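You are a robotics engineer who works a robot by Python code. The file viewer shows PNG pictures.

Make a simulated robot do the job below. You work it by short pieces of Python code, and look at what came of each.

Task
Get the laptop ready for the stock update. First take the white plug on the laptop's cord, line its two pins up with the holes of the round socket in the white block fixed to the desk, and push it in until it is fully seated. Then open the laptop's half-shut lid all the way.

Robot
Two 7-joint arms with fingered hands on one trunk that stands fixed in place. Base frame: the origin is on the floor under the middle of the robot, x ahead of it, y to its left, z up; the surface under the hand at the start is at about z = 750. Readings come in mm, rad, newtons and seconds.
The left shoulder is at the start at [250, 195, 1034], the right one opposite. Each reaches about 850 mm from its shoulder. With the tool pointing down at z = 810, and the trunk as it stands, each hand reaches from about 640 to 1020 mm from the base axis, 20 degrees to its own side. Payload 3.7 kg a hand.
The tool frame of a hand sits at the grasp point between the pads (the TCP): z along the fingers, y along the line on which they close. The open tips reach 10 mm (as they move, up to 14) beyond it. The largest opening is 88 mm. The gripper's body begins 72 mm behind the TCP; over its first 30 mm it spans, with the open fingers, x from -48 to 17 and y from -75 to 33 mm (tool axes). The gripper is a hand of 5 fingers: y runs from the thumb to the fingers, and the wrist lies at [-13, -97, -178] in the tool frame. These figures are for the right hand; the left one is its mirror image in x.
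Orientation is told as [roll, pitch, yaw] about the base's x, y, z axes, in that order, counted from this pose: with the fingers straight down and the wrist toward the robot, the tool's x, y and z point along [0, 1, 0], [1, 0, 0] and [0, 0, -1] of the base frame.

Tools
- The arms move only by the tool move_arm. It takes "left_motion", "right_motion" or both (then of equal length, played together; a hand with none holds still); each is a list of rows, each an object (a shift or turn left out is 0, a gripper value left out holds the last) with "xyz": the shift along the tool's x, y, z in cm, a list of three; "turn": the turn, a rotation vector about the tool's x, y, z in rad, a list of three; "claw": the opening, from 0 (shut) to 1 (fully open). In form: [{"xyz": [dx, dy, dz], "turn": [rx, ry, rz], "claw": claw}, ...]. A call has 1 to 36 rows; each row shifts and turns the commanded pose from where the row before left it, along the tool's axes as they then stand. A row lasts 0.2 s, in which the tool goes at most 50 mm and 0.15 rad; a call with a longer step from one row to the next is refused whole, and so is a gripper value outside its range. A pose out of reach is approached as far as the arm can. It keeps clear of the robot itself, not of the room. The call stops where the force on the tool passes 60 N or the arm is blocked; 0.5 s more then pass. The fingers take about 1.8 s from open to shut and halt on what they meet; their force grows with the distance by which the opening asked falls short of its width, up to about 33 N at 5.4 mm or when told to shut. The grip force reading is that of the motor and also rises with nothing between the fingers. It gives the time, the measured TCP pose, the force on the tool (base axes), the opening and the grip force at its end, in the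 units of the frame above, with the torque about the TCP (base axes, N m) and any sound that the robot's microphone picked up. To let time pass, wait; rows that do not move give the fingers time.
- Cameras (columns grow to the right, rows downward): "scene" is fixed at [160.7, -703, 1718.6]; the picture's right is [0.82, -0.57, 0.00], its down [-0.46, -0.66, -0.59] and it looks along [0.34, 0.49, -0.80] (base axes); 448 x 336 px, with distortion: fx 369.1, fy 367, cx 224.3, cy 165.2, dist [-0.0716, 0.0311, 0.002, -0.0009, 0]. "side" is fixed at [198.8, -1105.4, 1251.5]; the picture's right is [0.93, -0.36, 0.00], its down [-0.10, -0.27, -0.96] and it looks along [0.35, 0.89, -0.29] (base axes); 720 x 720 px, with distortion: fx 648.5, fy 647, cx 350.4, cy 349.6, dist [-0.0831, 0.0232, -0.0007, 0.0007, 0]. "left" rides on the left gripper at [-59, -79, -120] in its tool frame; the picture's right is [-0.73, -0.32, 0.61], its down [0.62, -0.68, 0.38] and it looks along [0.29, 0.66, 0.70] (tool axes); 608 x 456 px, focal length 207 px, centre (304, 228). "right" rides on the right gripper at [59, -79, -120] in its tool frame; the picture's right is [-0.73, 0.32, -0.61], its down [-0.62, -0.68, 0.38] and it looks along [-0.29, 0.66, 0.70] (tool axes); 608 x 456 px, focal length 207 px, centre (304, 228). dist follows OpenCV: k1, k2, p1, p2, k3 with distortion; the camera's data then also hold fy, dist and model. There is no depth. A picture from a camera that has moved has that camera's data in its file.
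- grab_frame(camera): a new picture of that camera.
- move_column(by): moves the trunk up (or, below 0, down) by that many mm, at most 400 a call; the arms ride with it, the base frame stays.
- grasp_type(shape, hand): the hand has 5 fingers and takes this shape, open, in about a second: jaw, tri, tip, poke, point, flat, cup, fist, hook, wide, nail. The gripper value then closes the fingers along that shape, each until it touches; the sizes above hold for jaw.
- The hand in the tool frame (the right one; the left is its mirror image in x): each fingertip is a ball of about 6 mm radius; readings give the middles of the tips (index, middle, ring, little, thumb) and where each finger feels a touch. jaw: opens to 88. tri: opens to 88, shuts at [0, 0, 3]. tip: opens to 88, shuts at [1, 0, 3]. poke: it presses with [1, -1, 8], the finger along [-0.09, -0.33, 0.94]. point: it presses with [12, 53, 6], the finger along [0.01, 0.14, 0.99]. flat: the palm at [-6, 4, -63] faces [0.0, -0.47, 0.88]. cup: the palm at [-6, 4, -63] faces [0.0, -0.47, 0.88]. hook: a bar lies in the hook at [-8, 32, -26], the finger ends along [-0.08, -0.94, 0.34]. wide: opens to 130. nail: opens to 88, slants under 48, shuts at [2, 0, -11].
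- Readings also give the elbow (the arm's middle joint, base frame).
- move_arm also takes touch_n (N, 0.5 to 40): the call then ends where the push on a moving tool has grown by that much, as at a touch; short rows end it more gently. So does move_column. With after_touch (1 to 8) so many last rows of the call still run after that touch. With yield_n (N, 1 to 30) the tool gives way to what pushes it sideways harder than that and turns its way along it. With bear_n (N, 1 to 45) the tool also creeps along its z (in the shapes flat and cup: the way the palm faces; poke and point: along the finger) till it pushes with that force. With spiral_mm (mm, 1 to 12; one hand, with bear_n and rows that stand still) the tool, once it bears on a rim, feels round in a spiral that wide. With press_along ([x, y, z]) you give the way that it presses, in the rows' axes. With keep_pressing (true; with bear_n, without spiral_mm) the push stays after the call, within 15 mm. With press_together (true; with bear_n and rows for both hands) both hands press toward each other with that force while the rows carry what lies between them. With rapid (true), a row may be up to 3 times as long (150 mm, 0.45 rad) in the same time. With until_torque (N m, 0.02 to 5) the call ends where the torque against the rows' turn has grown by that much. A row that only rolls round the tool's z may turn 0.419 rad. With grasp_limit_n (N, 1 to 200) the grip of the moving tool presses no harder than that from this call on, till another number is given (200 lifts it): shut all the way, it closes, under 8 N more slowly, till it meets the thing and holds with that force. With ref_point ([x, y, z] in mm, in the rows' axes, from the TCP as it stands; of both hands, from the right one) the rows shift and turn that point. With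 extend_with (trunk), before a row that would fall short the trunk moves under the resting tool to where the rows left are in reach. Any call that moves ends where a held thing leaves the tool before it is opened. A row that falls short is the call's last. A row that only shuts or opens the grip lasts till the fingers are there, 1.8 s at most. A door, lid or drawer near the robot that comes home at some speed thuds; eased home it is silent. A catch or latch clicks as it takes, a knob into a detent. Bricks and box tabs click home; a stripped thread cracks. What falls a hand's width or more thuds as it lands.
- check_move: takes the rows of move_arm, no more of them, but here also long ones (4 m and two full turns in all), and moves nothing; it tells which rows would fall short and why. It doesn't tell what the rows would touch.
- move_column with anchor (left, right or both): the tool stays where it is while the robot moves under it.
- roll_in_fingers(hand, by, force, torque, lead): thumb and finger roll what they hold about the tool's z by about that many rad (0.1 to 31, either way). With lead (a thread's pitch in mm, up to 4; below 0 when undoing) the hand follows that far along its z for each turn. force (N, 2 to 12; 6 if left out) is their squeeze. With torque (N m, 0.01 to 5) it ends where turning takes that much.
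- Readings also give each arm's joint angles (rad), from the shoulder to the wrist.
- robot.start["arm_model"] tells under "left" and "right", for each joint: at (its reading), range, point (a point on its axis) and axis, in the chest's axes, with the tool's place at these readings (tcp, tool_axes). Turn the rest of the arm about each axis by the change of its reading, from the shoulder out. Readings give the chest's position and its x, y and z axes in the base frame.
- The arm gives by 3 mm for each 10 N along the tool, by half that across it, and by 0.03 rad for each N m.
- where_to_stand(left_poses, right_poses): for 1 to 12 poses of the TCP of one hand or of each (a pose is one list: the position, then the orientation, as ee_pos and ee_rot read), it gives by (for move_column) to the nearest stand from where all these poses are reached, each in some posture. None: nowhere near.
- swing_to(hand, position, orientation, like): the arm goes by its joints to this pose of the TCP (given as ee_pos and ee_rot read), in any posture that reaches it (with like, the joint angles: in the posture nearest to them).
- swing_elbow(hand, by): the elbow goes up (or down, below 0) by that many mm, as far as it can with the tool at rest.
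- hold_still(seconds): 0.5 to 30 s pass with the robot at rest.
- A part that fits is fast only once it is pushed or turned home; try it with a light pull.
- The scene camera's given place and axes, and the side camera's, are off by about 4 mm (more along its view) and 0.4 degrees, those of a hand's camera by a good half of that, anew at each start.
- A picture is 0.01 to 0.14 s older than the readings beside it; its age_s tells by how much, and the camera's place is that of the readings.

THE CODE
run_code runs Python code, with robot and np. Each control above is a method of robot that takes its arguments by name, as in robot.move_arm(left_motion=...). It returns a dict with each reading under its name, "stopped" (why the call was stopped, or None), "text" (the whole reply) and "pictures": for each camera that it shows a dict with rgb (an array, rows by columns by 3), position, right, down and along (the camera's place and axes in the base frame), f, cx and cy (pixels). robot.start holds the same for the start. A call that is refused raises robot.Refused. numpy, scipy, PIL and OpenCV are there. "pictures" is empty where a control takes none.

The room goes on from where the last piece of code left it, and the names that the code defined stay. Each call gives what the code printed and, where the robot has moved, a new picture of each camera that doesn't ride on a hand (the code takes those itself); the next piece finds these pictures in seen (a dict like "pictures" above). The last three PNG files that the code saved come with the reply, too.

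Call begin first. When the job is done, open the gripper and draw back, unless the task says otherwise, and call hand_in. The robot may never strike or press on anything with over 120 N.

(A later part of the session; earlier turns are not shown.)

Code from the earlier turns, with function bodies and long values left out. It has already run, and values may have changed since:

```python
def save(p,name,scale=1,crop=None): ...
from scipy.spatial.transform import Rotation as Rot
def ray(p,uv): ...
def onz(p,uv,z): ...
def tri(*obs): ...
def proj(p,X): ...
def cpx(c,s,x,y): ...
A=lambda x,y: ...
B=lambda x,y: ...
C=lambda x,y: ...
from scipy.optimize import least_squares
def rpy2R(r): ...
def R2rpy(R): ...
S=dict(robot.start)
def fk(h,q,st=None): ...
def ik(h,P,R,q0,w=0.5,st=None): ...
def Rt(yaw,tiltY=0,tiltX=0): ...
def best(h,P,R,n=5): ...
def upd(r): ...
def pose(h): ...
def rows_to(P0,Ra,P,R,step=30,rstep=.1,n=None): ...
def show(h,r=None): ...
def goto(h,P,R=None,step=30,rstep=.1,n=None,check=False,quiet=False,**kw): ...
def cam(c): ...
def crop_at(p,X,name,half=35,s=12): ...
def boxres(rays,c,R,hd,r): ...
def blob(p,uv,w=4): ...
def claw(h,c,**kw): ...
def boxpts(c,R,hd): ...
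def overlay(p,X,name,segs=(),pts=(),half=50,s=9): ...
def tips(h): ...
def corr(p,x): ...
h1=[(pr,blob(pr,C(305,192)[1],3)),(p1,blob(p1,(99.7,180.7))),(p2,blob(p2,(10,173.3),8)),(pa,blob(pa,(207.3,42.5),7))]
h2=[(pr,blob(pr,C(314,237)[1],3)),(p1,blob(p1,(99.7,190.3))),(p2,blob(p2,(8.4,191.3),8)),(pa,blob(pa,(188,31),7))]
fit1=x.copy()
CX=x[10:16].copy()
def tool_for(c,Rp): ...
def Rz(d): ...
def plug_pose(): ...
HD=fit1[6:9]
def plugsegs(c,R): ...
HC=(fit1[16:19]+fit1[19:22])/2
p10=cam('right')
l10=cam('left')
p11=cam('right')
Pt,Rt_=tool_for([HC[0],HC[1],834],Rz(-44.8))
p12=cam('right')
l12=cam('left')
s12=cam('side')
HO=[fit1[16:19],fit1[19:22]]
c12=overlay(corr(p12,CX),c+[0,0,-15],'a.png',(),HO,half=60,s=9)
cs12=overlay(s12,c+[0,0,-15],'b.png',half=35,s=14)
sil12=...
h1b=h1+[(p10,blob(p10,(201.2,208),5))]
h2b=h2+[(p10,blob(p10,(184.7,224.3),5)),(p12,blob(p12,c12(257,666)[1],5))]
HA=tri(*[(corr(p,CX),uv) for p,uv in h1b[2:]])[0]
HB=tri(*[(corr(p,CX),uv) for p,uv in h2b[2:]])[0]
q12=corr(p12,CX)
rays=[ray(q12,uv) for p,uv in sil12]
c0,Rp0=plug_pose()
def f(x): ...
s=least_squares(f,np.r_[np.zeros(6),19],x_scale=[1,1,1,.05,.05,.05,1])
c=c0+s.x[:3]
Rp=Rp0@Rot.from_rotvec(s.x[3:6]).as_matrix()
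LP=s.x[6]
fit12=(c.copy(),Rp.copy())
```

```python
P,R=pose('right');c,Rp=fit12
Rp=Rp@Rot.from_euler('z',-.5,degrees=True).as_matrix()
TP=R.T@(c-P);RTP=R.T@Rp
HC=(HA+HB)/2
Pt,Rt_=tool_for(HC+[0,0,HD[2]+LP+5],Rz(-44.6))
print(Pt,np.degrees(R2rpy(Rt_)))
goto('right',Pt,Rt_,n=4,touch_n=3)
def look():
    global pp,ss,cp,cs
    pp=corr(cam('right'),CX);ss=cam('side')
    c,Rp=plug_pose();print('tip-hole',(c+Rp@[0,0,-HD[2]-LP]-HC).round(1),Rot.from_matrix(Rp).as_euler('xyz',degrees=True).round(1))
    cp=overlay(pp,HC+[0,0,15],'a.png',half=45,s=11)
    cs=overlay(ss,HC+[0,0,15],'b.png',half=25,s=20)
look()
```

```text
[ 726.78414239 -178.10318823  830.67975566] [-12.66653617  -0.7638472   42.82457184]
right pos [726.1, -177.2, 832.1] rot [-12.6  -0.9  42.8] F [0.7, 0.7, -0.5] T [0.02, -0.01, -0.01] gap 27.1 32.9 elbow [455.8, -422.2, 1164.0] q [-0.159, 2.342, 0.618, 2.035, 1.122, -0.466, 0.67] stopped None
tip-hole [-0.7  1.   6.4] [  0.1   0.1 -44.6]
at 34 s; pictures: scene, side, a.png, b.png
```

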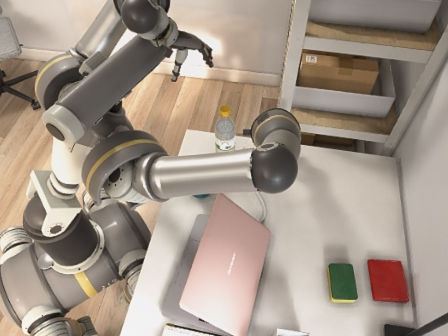

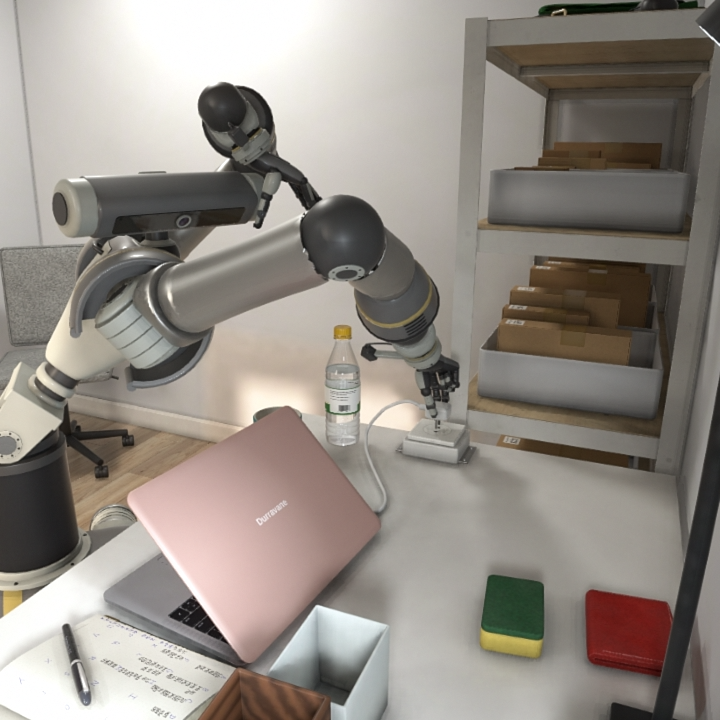

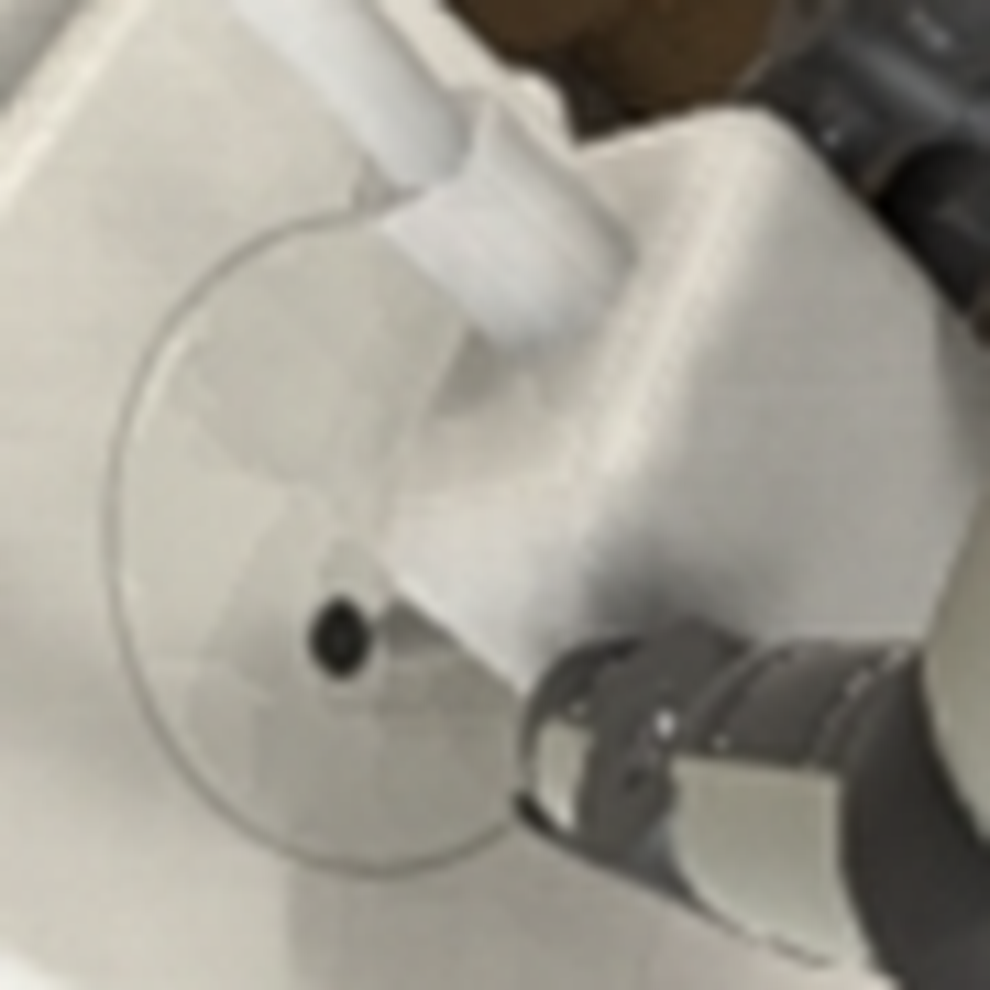

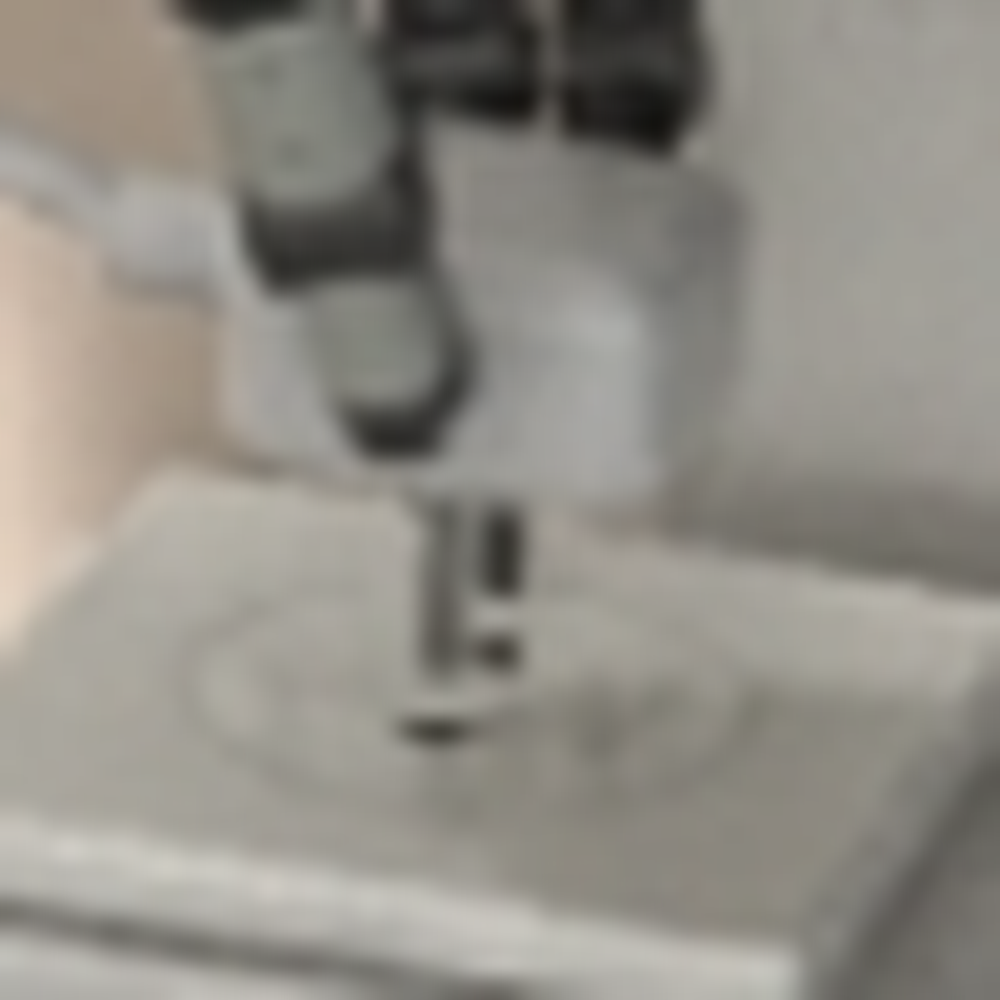

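```python
P,R=pose('right')
r=goto('right',P+[0,0,-14],R,n=14,touch_n=6)
print(r.get('right_touch'),[l for l in r['text'].split('\n') if 'sound' in l.lower() or 'click' in l.lower()])
look()
```

```text
right pos [726.5, -177.5, 821.8] rot [-12.6  -0.9  42.8] F [-1.8, 0.5, -0.7] T [-0.03, 0.06, 0.0] gap 27.3 33.1 elbow [460.9, -418.8, 1157.8] q [-0.187, 2.34, 0.627, 2.03, 1.084, -0.466, 0.693] stopped stopped in row 12 (right hand): the force on the tool changed by as much as was asked; the commanded pose now lies on the row's line, as far along as the tool got
[[6.1, 19.1, 3.1], [-6.0, 18.7, 2.2], None, None, [-0.2, -17.6, 2.3]] []
tip-hole [-0.3  0.7 -3.9] [  0.1   0.1 -44.6]
at 37 s; pictures: scene, side, a.png, b.png
```

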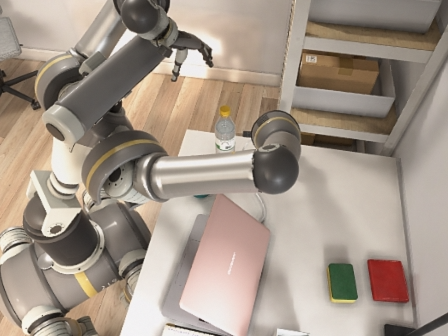

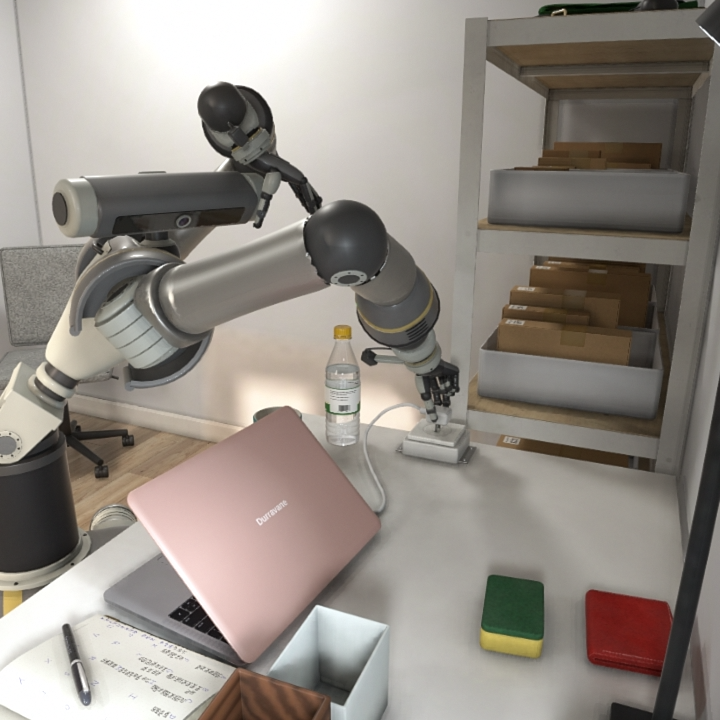

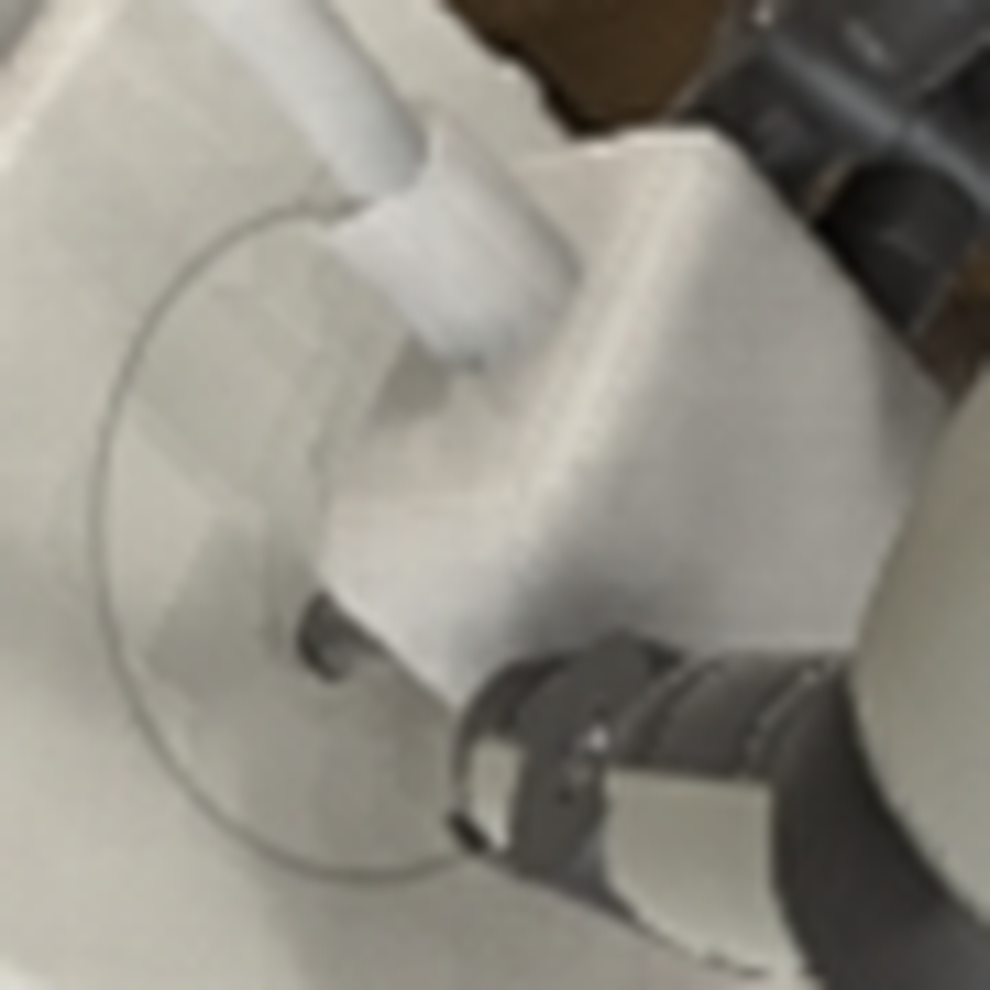

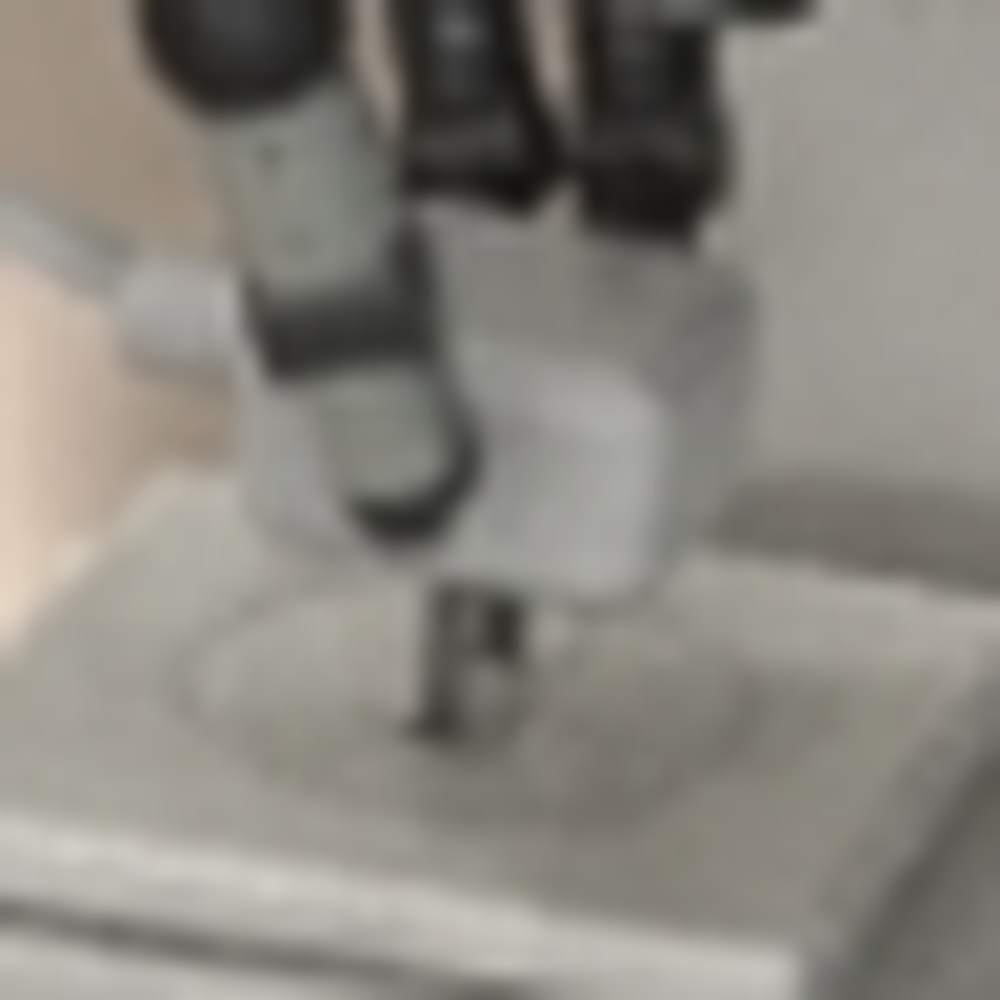

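```python
P,R=pose('right')
goto('right',P+[-.7,.4,0],R,n=1)
P,R=pose('right')
r=goto('right',P+[0,0,-10],R,n=10,touch_n=20)
print(r.get('right_touch'),r['right_fingertips'],[l for l in r['text'].split('\n') if 'sound' in l.lower() or 'click' in l.lower()])
look()
```

```text
right pos [725.2, -176.9, 821.0] rot [-12.6  -0.9  42.8] F [0.0, -0.3, -0.3] T [0.0, 0.0, -0.01] gap 27.3 33.1 elbow [462.1, -422.9, 1156.8] q [-0.188, 2.339, 0.63, 2.033, 1.079, -0.469, 0.7] stopped None
right pos [724.6, -175.8, 815.3] rot [-12.7  -1.   43.1] F [-0.7, 0.6, 5.0] T [0.02, -0.01, 0.04] gap 27.4 32.7 elbow [463.5, -422.9, 1151.7] q [-0.216, 2.334, 0.639, 2.032, 1.035, -0.471, 0.723] stopped None
[[5.9, 19.6, 3.4], [-6.7, 18.9, 2.3], None, None, [-0.4, -17.6, 1.4]] [[6.7, 22.0, 2.9], [-6.7, 21.7, 2.3], [-20.6, -2.2, -55.4], [-31.3, -4.3, -59.4], [-0.9, -19.8, 2.1]] []
tip-hole [ -2.1   2.4 -10.4] [  0.2  -0.1 -44.3]
at 40 s; pictures: scene, side, a.png, b.png
```

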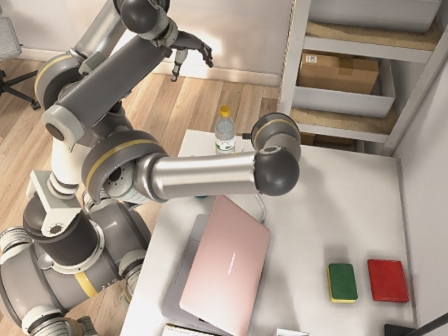

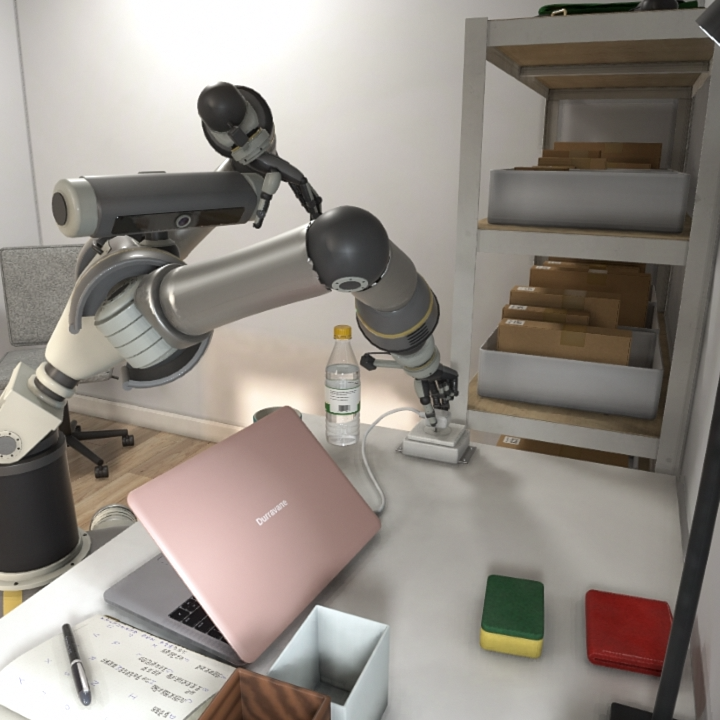

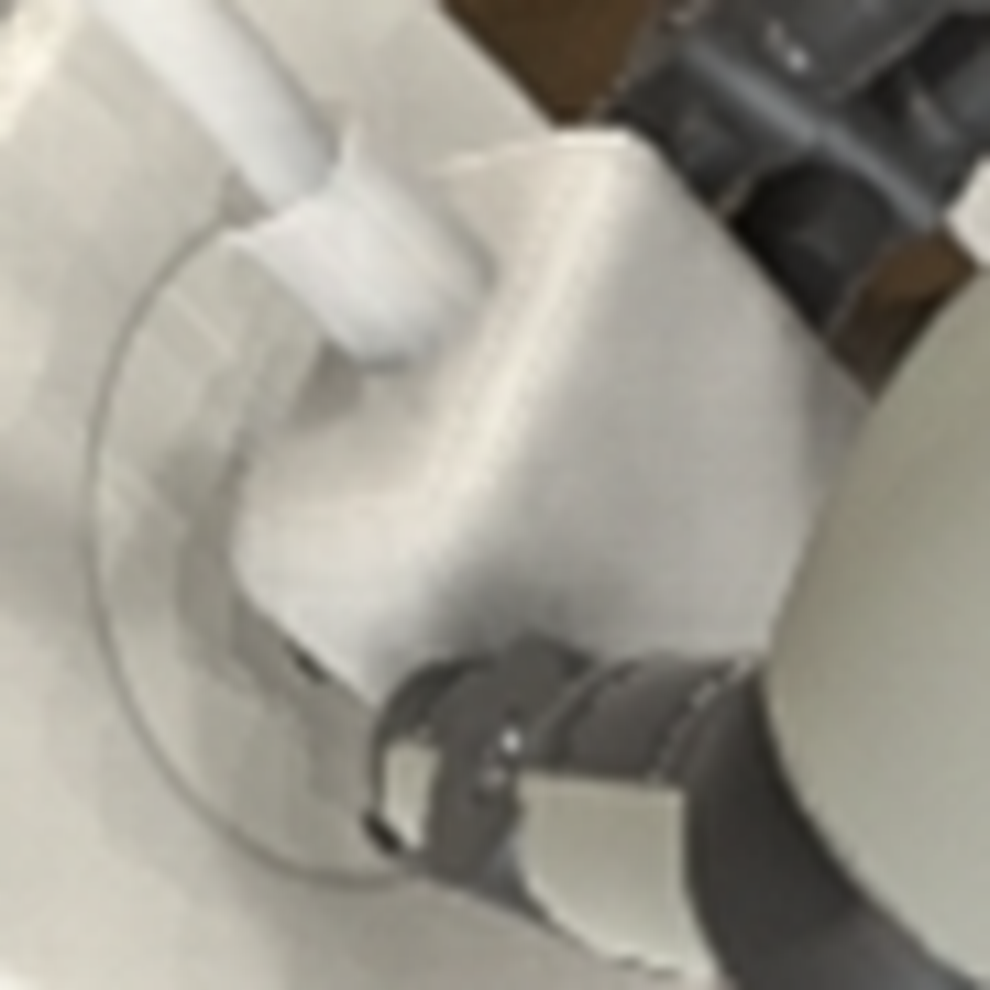

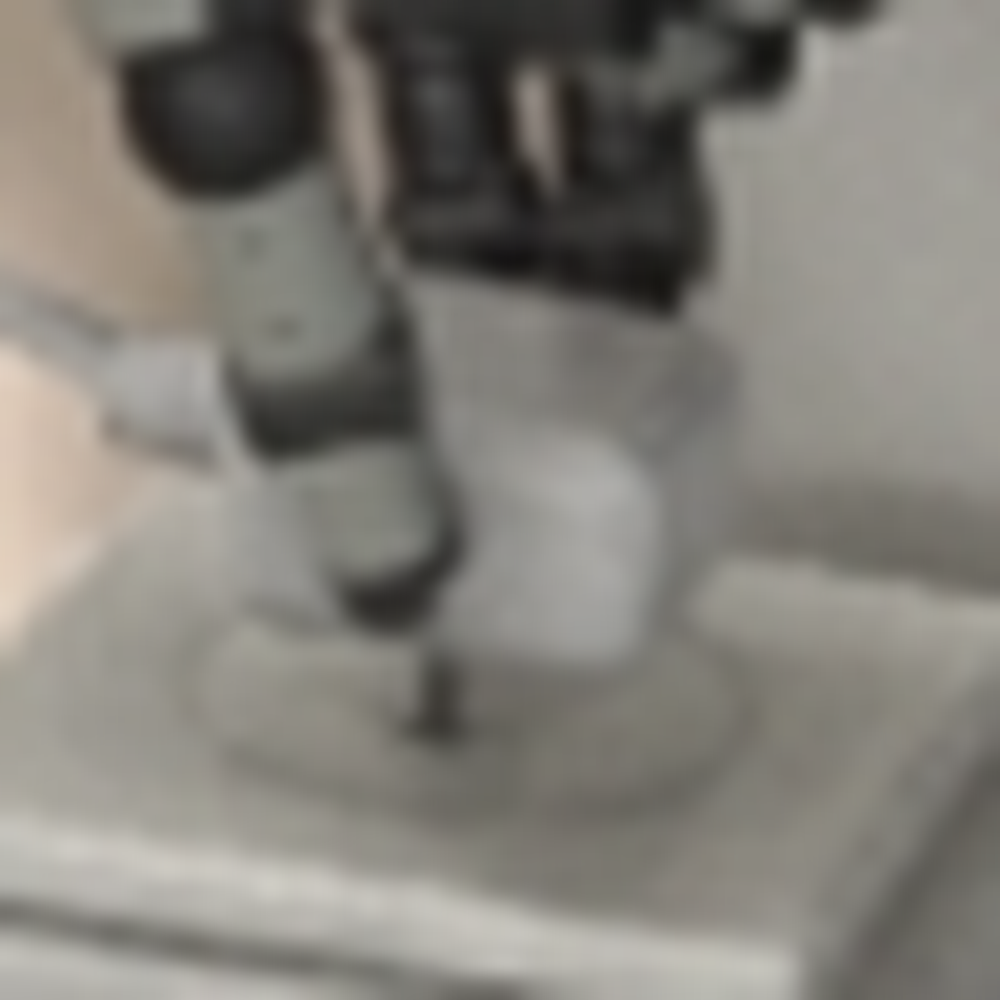

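```python
P,R=pose('right')
r=goto('right',P+[.3,-.3,-20],R,n=20,touch_n=18)
print(r['text'])
look()
```

```text
right pos [726.4, -175.4, 807.9] rot [-12.7  -1.   43.1] F [-3.0, 1.4, 3.7] T [-0.04, -0.02, 0.03] gap 27.2 33.1 elbow [466.1, -424.4, 1148.1] q [-0.239, 2.332, 0.648, 2.026, 1.007, -0.471, 0.742] stopped stopped in row 18 (right hand): the force on the tool changed by as much as was asked; the commanded pose now lies on the row's line, as far along as the tool got
t: 43.7
left_ee_pos: [490.2, -79.6, 1151.0]
left_ee_rot: [-0.003, -0.001, -0.001]
left_ft_force: [0.3, 0.8, -0.4]
left_wrist_torque: [0.04, 0.0, 0.01]
left_finger_gap: 87.7
left_finger_force: 0.0
left_shape: jaw
left_fingertips: [[-4.9, 48.4, 1.5], [9.6, 49.8, 2.6], [23.1, 50.3, 0.6], [36.1, 48.5, -16.0], [-0.3, -49.4, 1.3]]
left_joint angles: [2.962, 0.119, -1.1, 1.909, 1.73, -2.012, 1.826]
left_elbow: [512.9, 205.1, 1243.0]
right_ee_pos: [726.4, -175.4, 807.9]
right_ee_rot: [-0.222, -0.017, 0.752]
right_ft_force: [-3.0, 1.4, 3.7]
right_wrist_torque: [-0.04, -0.02, 0.03]
right_finger_gap: 27.2
right_finger_force: 33.1
right_shape: tri
right_fingertips: [[7.0, 21.5, 3.0], [-7.5, 22.4, 2.2], [-20.6, -2.2, -55.4], [-31.3, -4.3, -59.4], [-0.9, -19.8, 2.1]]
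right_touch: [[5.7, 18.5, 2.7], [-7.0, 18.6, 2.7], -, -, [-2.0, -17.5, 2.0]]
right_joint angles: [-0.239, 2.332, 0.648, 2.026, 1.007, -0.471, 0.742]
right_elbow: [466.1, -424.4, 1148.1]
right joints allow a turn about the tool's z of: [1.92, -0.175]
trunk travel left (down, up): [-65.0, 351.0]
chest position: [234.2, 0.3, 1046.9]
chest axes: [[0.7303, -0.0002, -0.6831], [0.0, 1.0, -0.0002], [0.6831, 0.0002, 0.7303]]
stopped in row 18 (right hand): the force on the tool changed by as much as was asked; the commanded pose now lies on the row's line, as far along as the tool got
tip-hole [ -0.3   2.8 -17.8] [  0.2  -0.1 -44.3]
at 44 s; pictures: scene, side, a.png, b.png
```

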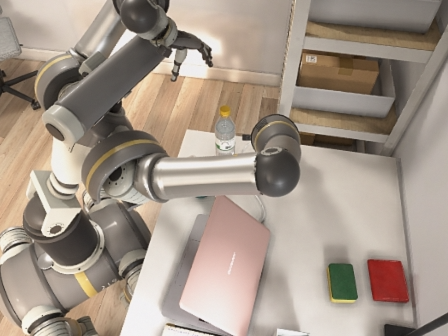

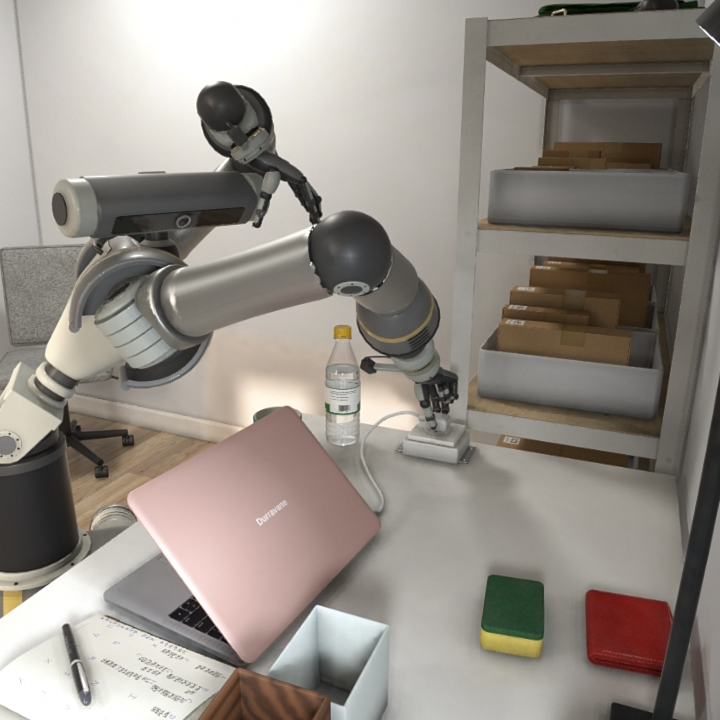

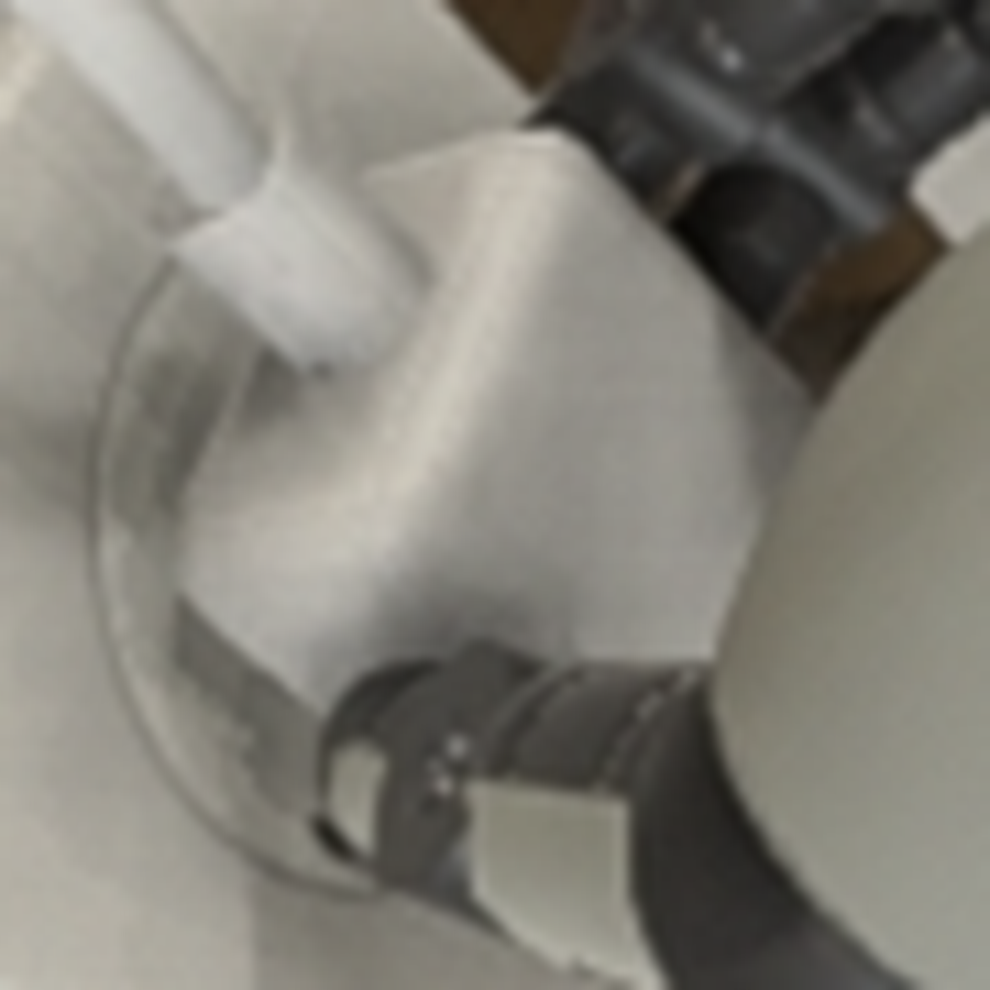

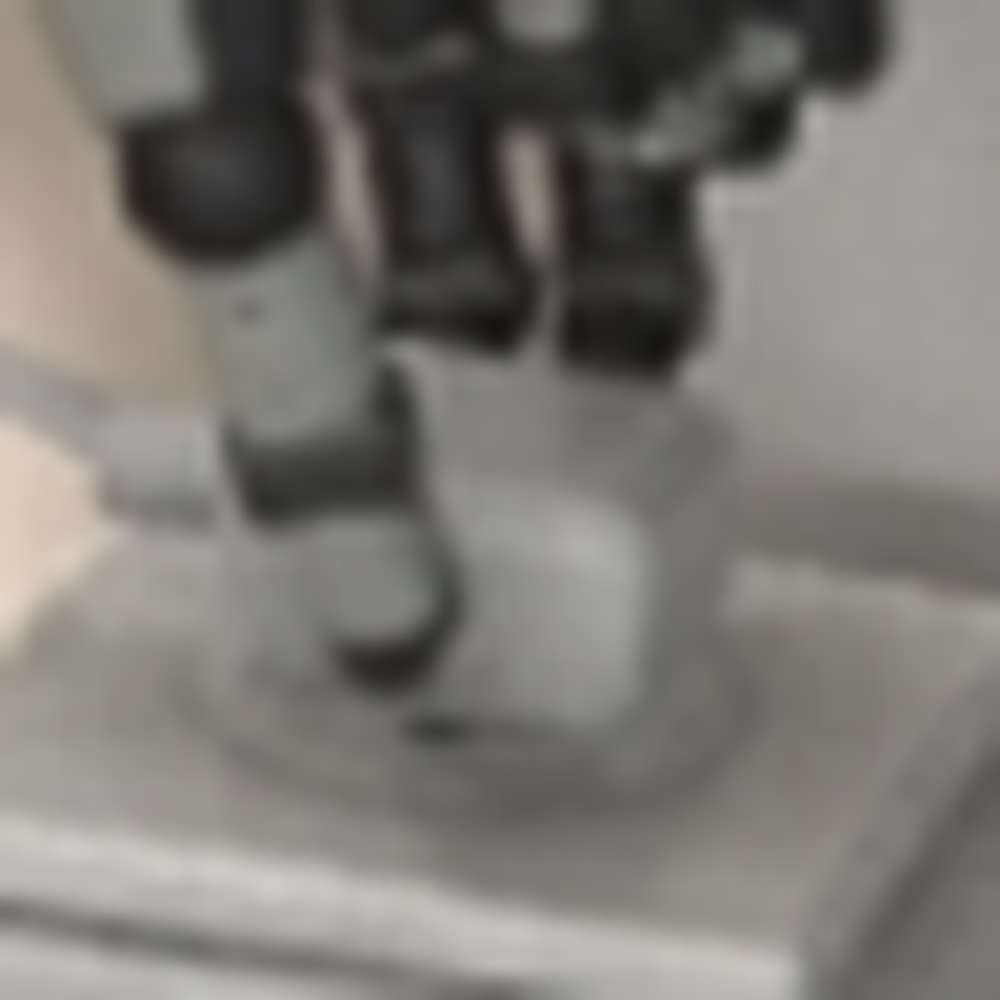

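```python
P,R=pose('right')
r=goto('right',P+[-.8,0,-16],R,n=16,touch_n=32)
print(r.get('right_touch'),r['right_fingertips'],r['text'].split('chest axes')[1])
look()
```

```text
right pos [726.1, -176.5, 802.3] rot [-12.8  -1.6  42.4] F [0.9, -2.4, 25.4] T [-0.07, 0.0, -0.13] gap 27.2 32.2 elbow [467.4, -428.0, 1140.0] q [-0.276, 2.323, 0.67, 2.026, 0.948, -0.489, 0.785] stopped None
[[8.1, 19.1, 3.0], [-6.6, 18.4, 1.7], None, None, [-1.4, -17.2, 1.9]] [[8.7, 21.4, 3.2], [-7.5, 21.7, 2.1], [-20.6, -2.2, -55.4], [-31.3, -4.3, -59.4], [-1.8, -19.8, 1.2]] : [[0.7326, -0.0002, -0.6807], [0.0, 1.0, -0.0003], [0.6807, 0.0002, 0.7326]]
heard: snap
tip-hole [ -0.2   1.9 -23.3] [  0.8  -0.2 -45. ]
at 47 s; pictures: scene, side, a.png, b.png
```

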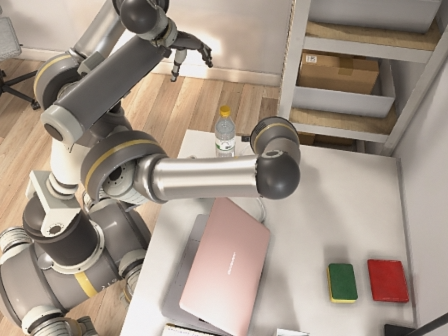

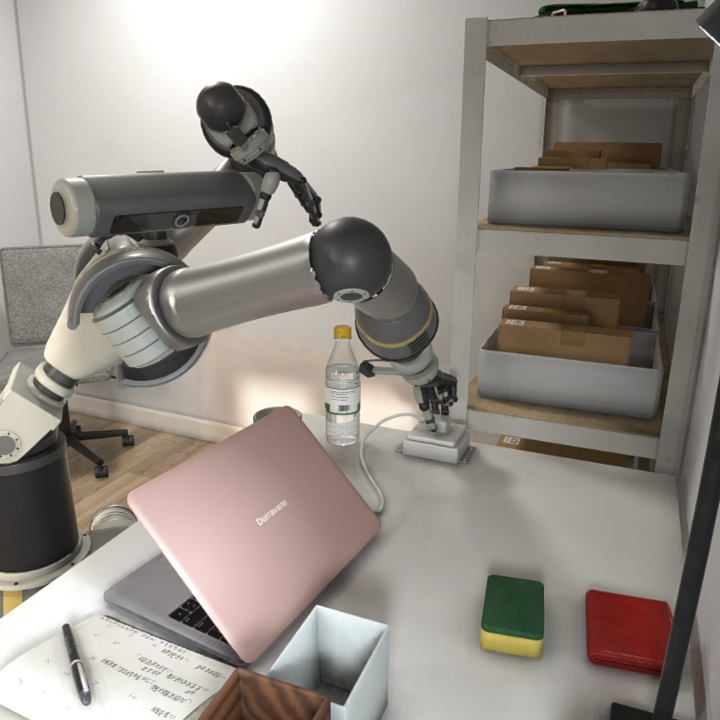

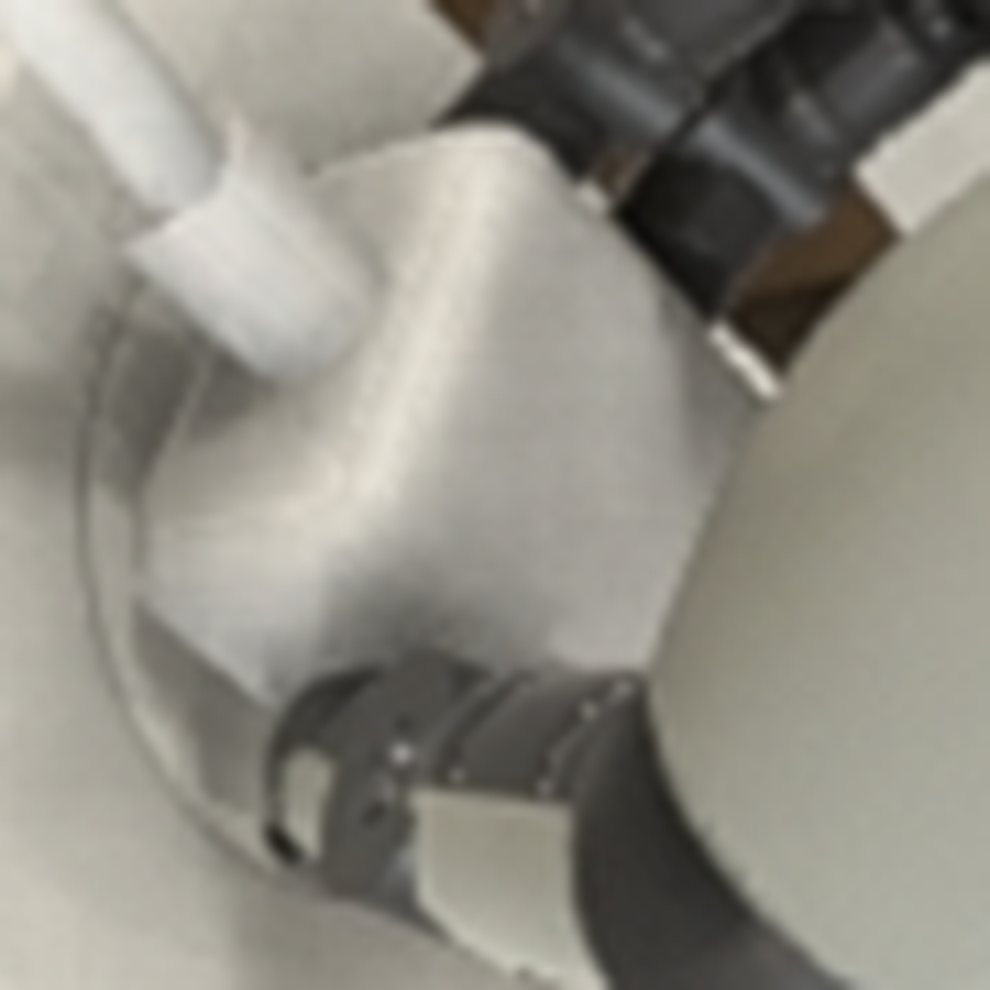

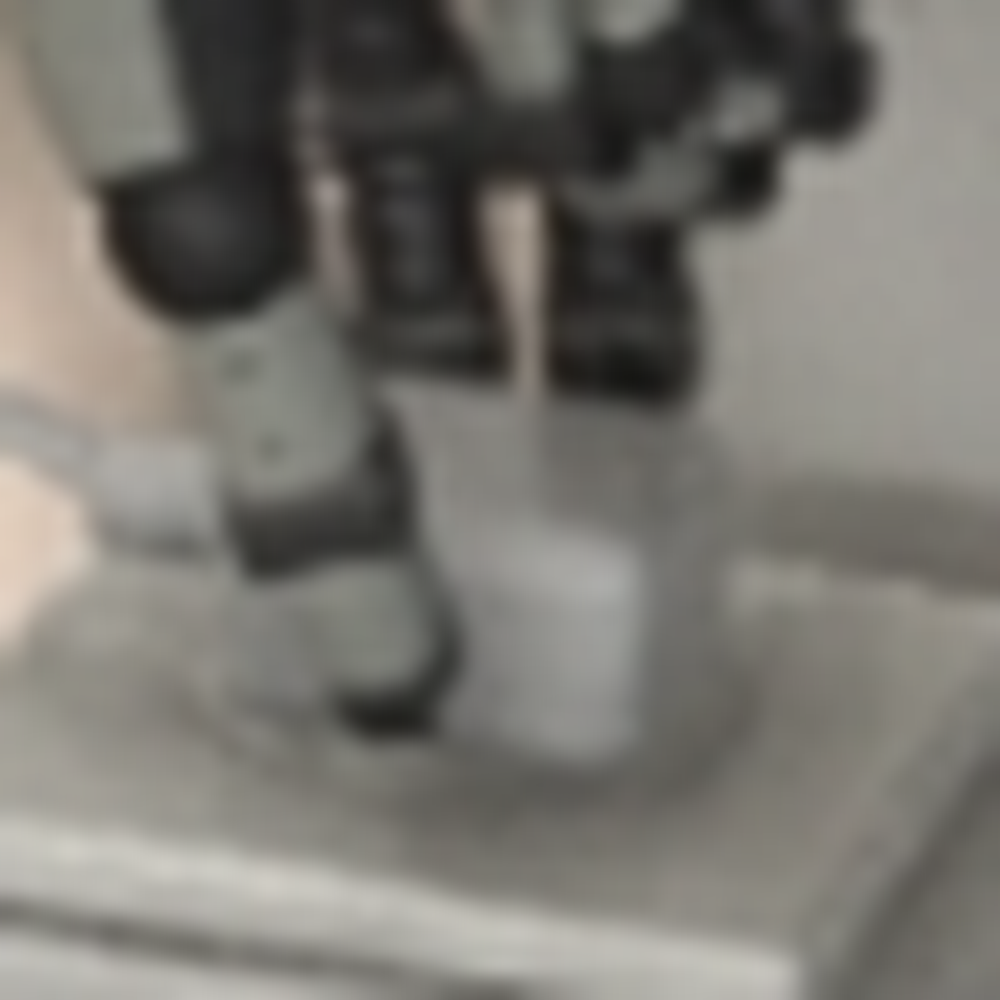

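```python
def rel(h,d,n=1,**kw):
    P,R=pose(h);r=goto(h,P+np.array(d,float),R,n=n,**kw);t=r['text'].split('chest axes')[1].split('\n')[1:]
    if t: print(t)
    return r
rel('right',[0,0,-4],4,touch_n=14)
s_push=cam('side')
F=S['right_ft_force'][2]
rel('right',[0,0,max(0,F-4)*.38],4)
look()
```

```text
right pos [725.6, -175.3, 802.3] rot [-12.9  -1.7  42.4] F [-3.1, -2.9, 29.9] T [-0.09, 0.03, -0.19] gap 27.2 32.9 elbow [470.3, -422.6, 1137.3] q [-0.281, 2.323, 0.674, 2.025, 0.939, -0.489, 0.791] stopped None
right pos [725.5, -175.4, 804.2] rot [-12.8  -1.5  42.5] F [3.1, 2.1, 13.1] T [0.02, -0.03, -0.1] gap 27.3 33.6 elbow [468.8, -427.0, 1142.8] q [-0.262, 2.323, 0.663, 2.028, 0.963, -0.483, 0.775] stopped None
tip-hole [ -0.9   3.  -21.4] [  0.7  -0.1 -45. ]
at 49 s; pictures: scene, side, a.png, b.png
```

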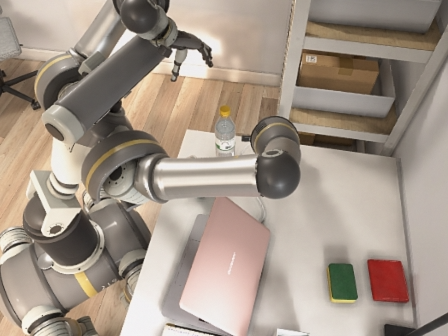

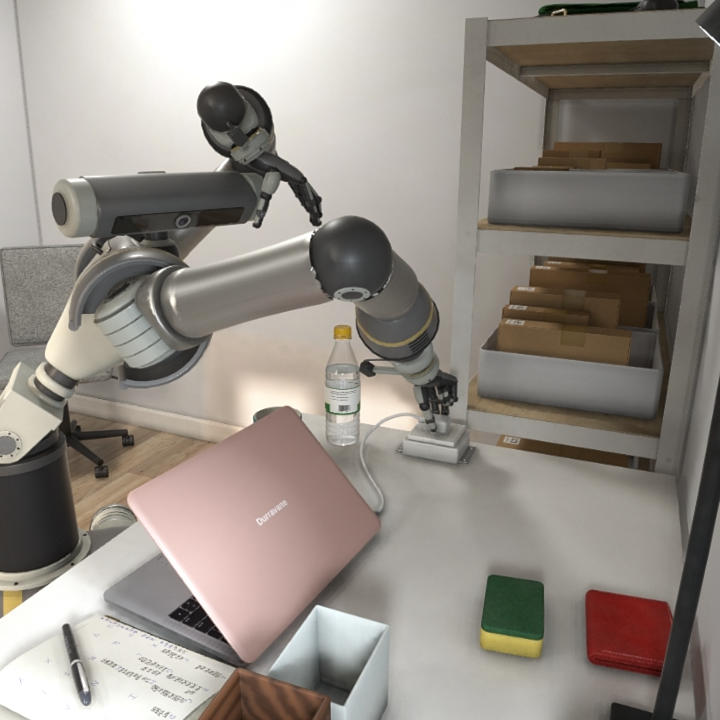

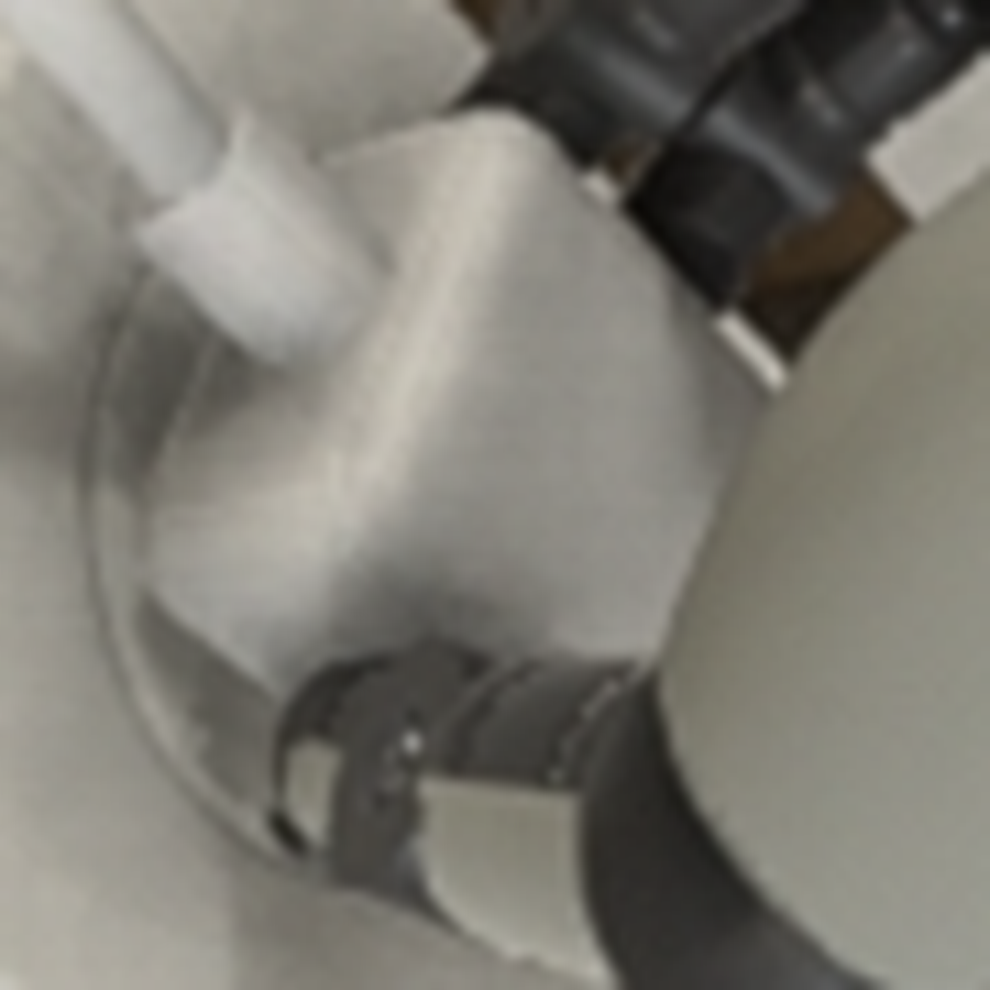

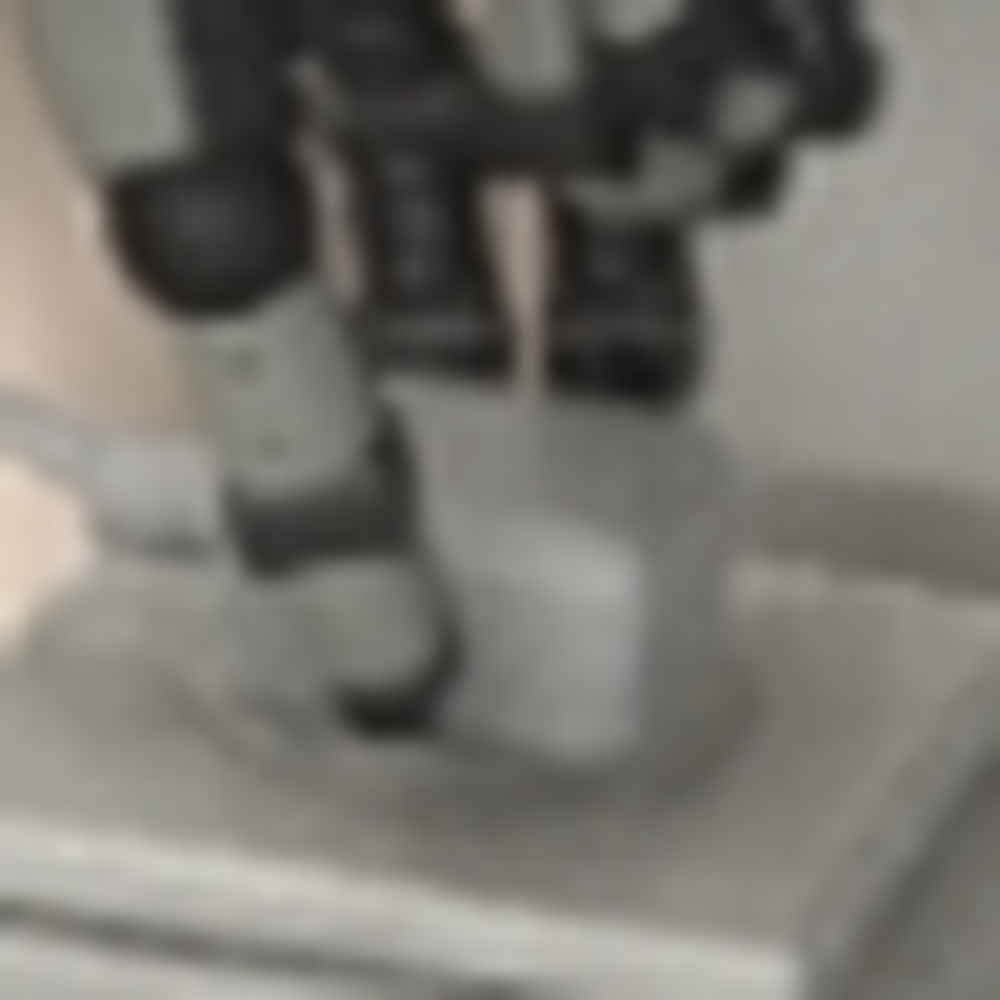

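```python
rel('right',[0,0,3.5],2)
claw('right',.65)
show('right')
rel('right',[0,0,45],5,touch_n=6)
p13=corr(cam('right'),CX);s13=cam('side')
cS=HC+[0,0,HD[2]]
overlay(p13,cS,'a.png',boxpts(cS,Rz(-44.6),HD),half=50,s=10)
cs13=overlay(s13,HC+[0,0,15],'b.png',half=25,s=20)
```

```text
right pos [725.6, -175.5, 804.6] rot [-12.7  -1.2  42.5] F [2.3, 2.7, 6.1] T [0.02, -0.01, -0.05] gap 27.2 33.4 elbow [465.9, -423.9, 1143.1] q [-0.258, 2.327, 0.66, 2.028, 0.972, -0.483, 0.771] stopped None
0.65 56.9 0.0 [[7.2, 35.3, 2.9], [-7.3, 35.0, 3.1], [-21.0, -6.5, -46.7], [-30.9, -6.4, -54.1], [-0.3, -36.2, 2.2]] None
right pos [725.4, -175.1, 804.1] rot [-12.8  -1.2  42.5] F [0.0, -0.1, 0.5] T [0.0, -0.01, -0.02] gap 56.9 0.0 elbow [468.1, -425.1, 1141.1] q [-0.257, 2.327, 0.66, 2.03, 0.972, -0.483, 0.771] stopped None
right pos [725.2, -176.3, 844.0] rot [-12.7  -0.8  43.1] F [-0.3, -0.6, 0.1] T [-0.01, 0.0, 0.02] gap 56.4 0.0 elbow [452.9, -421.2, 1175.7] q [-0.112, 2.354, 0.599, 2.04, 1.178, -0.461, 0.639] stopped None
at 54 s; pictures: scene, side, a.png, b.png
```

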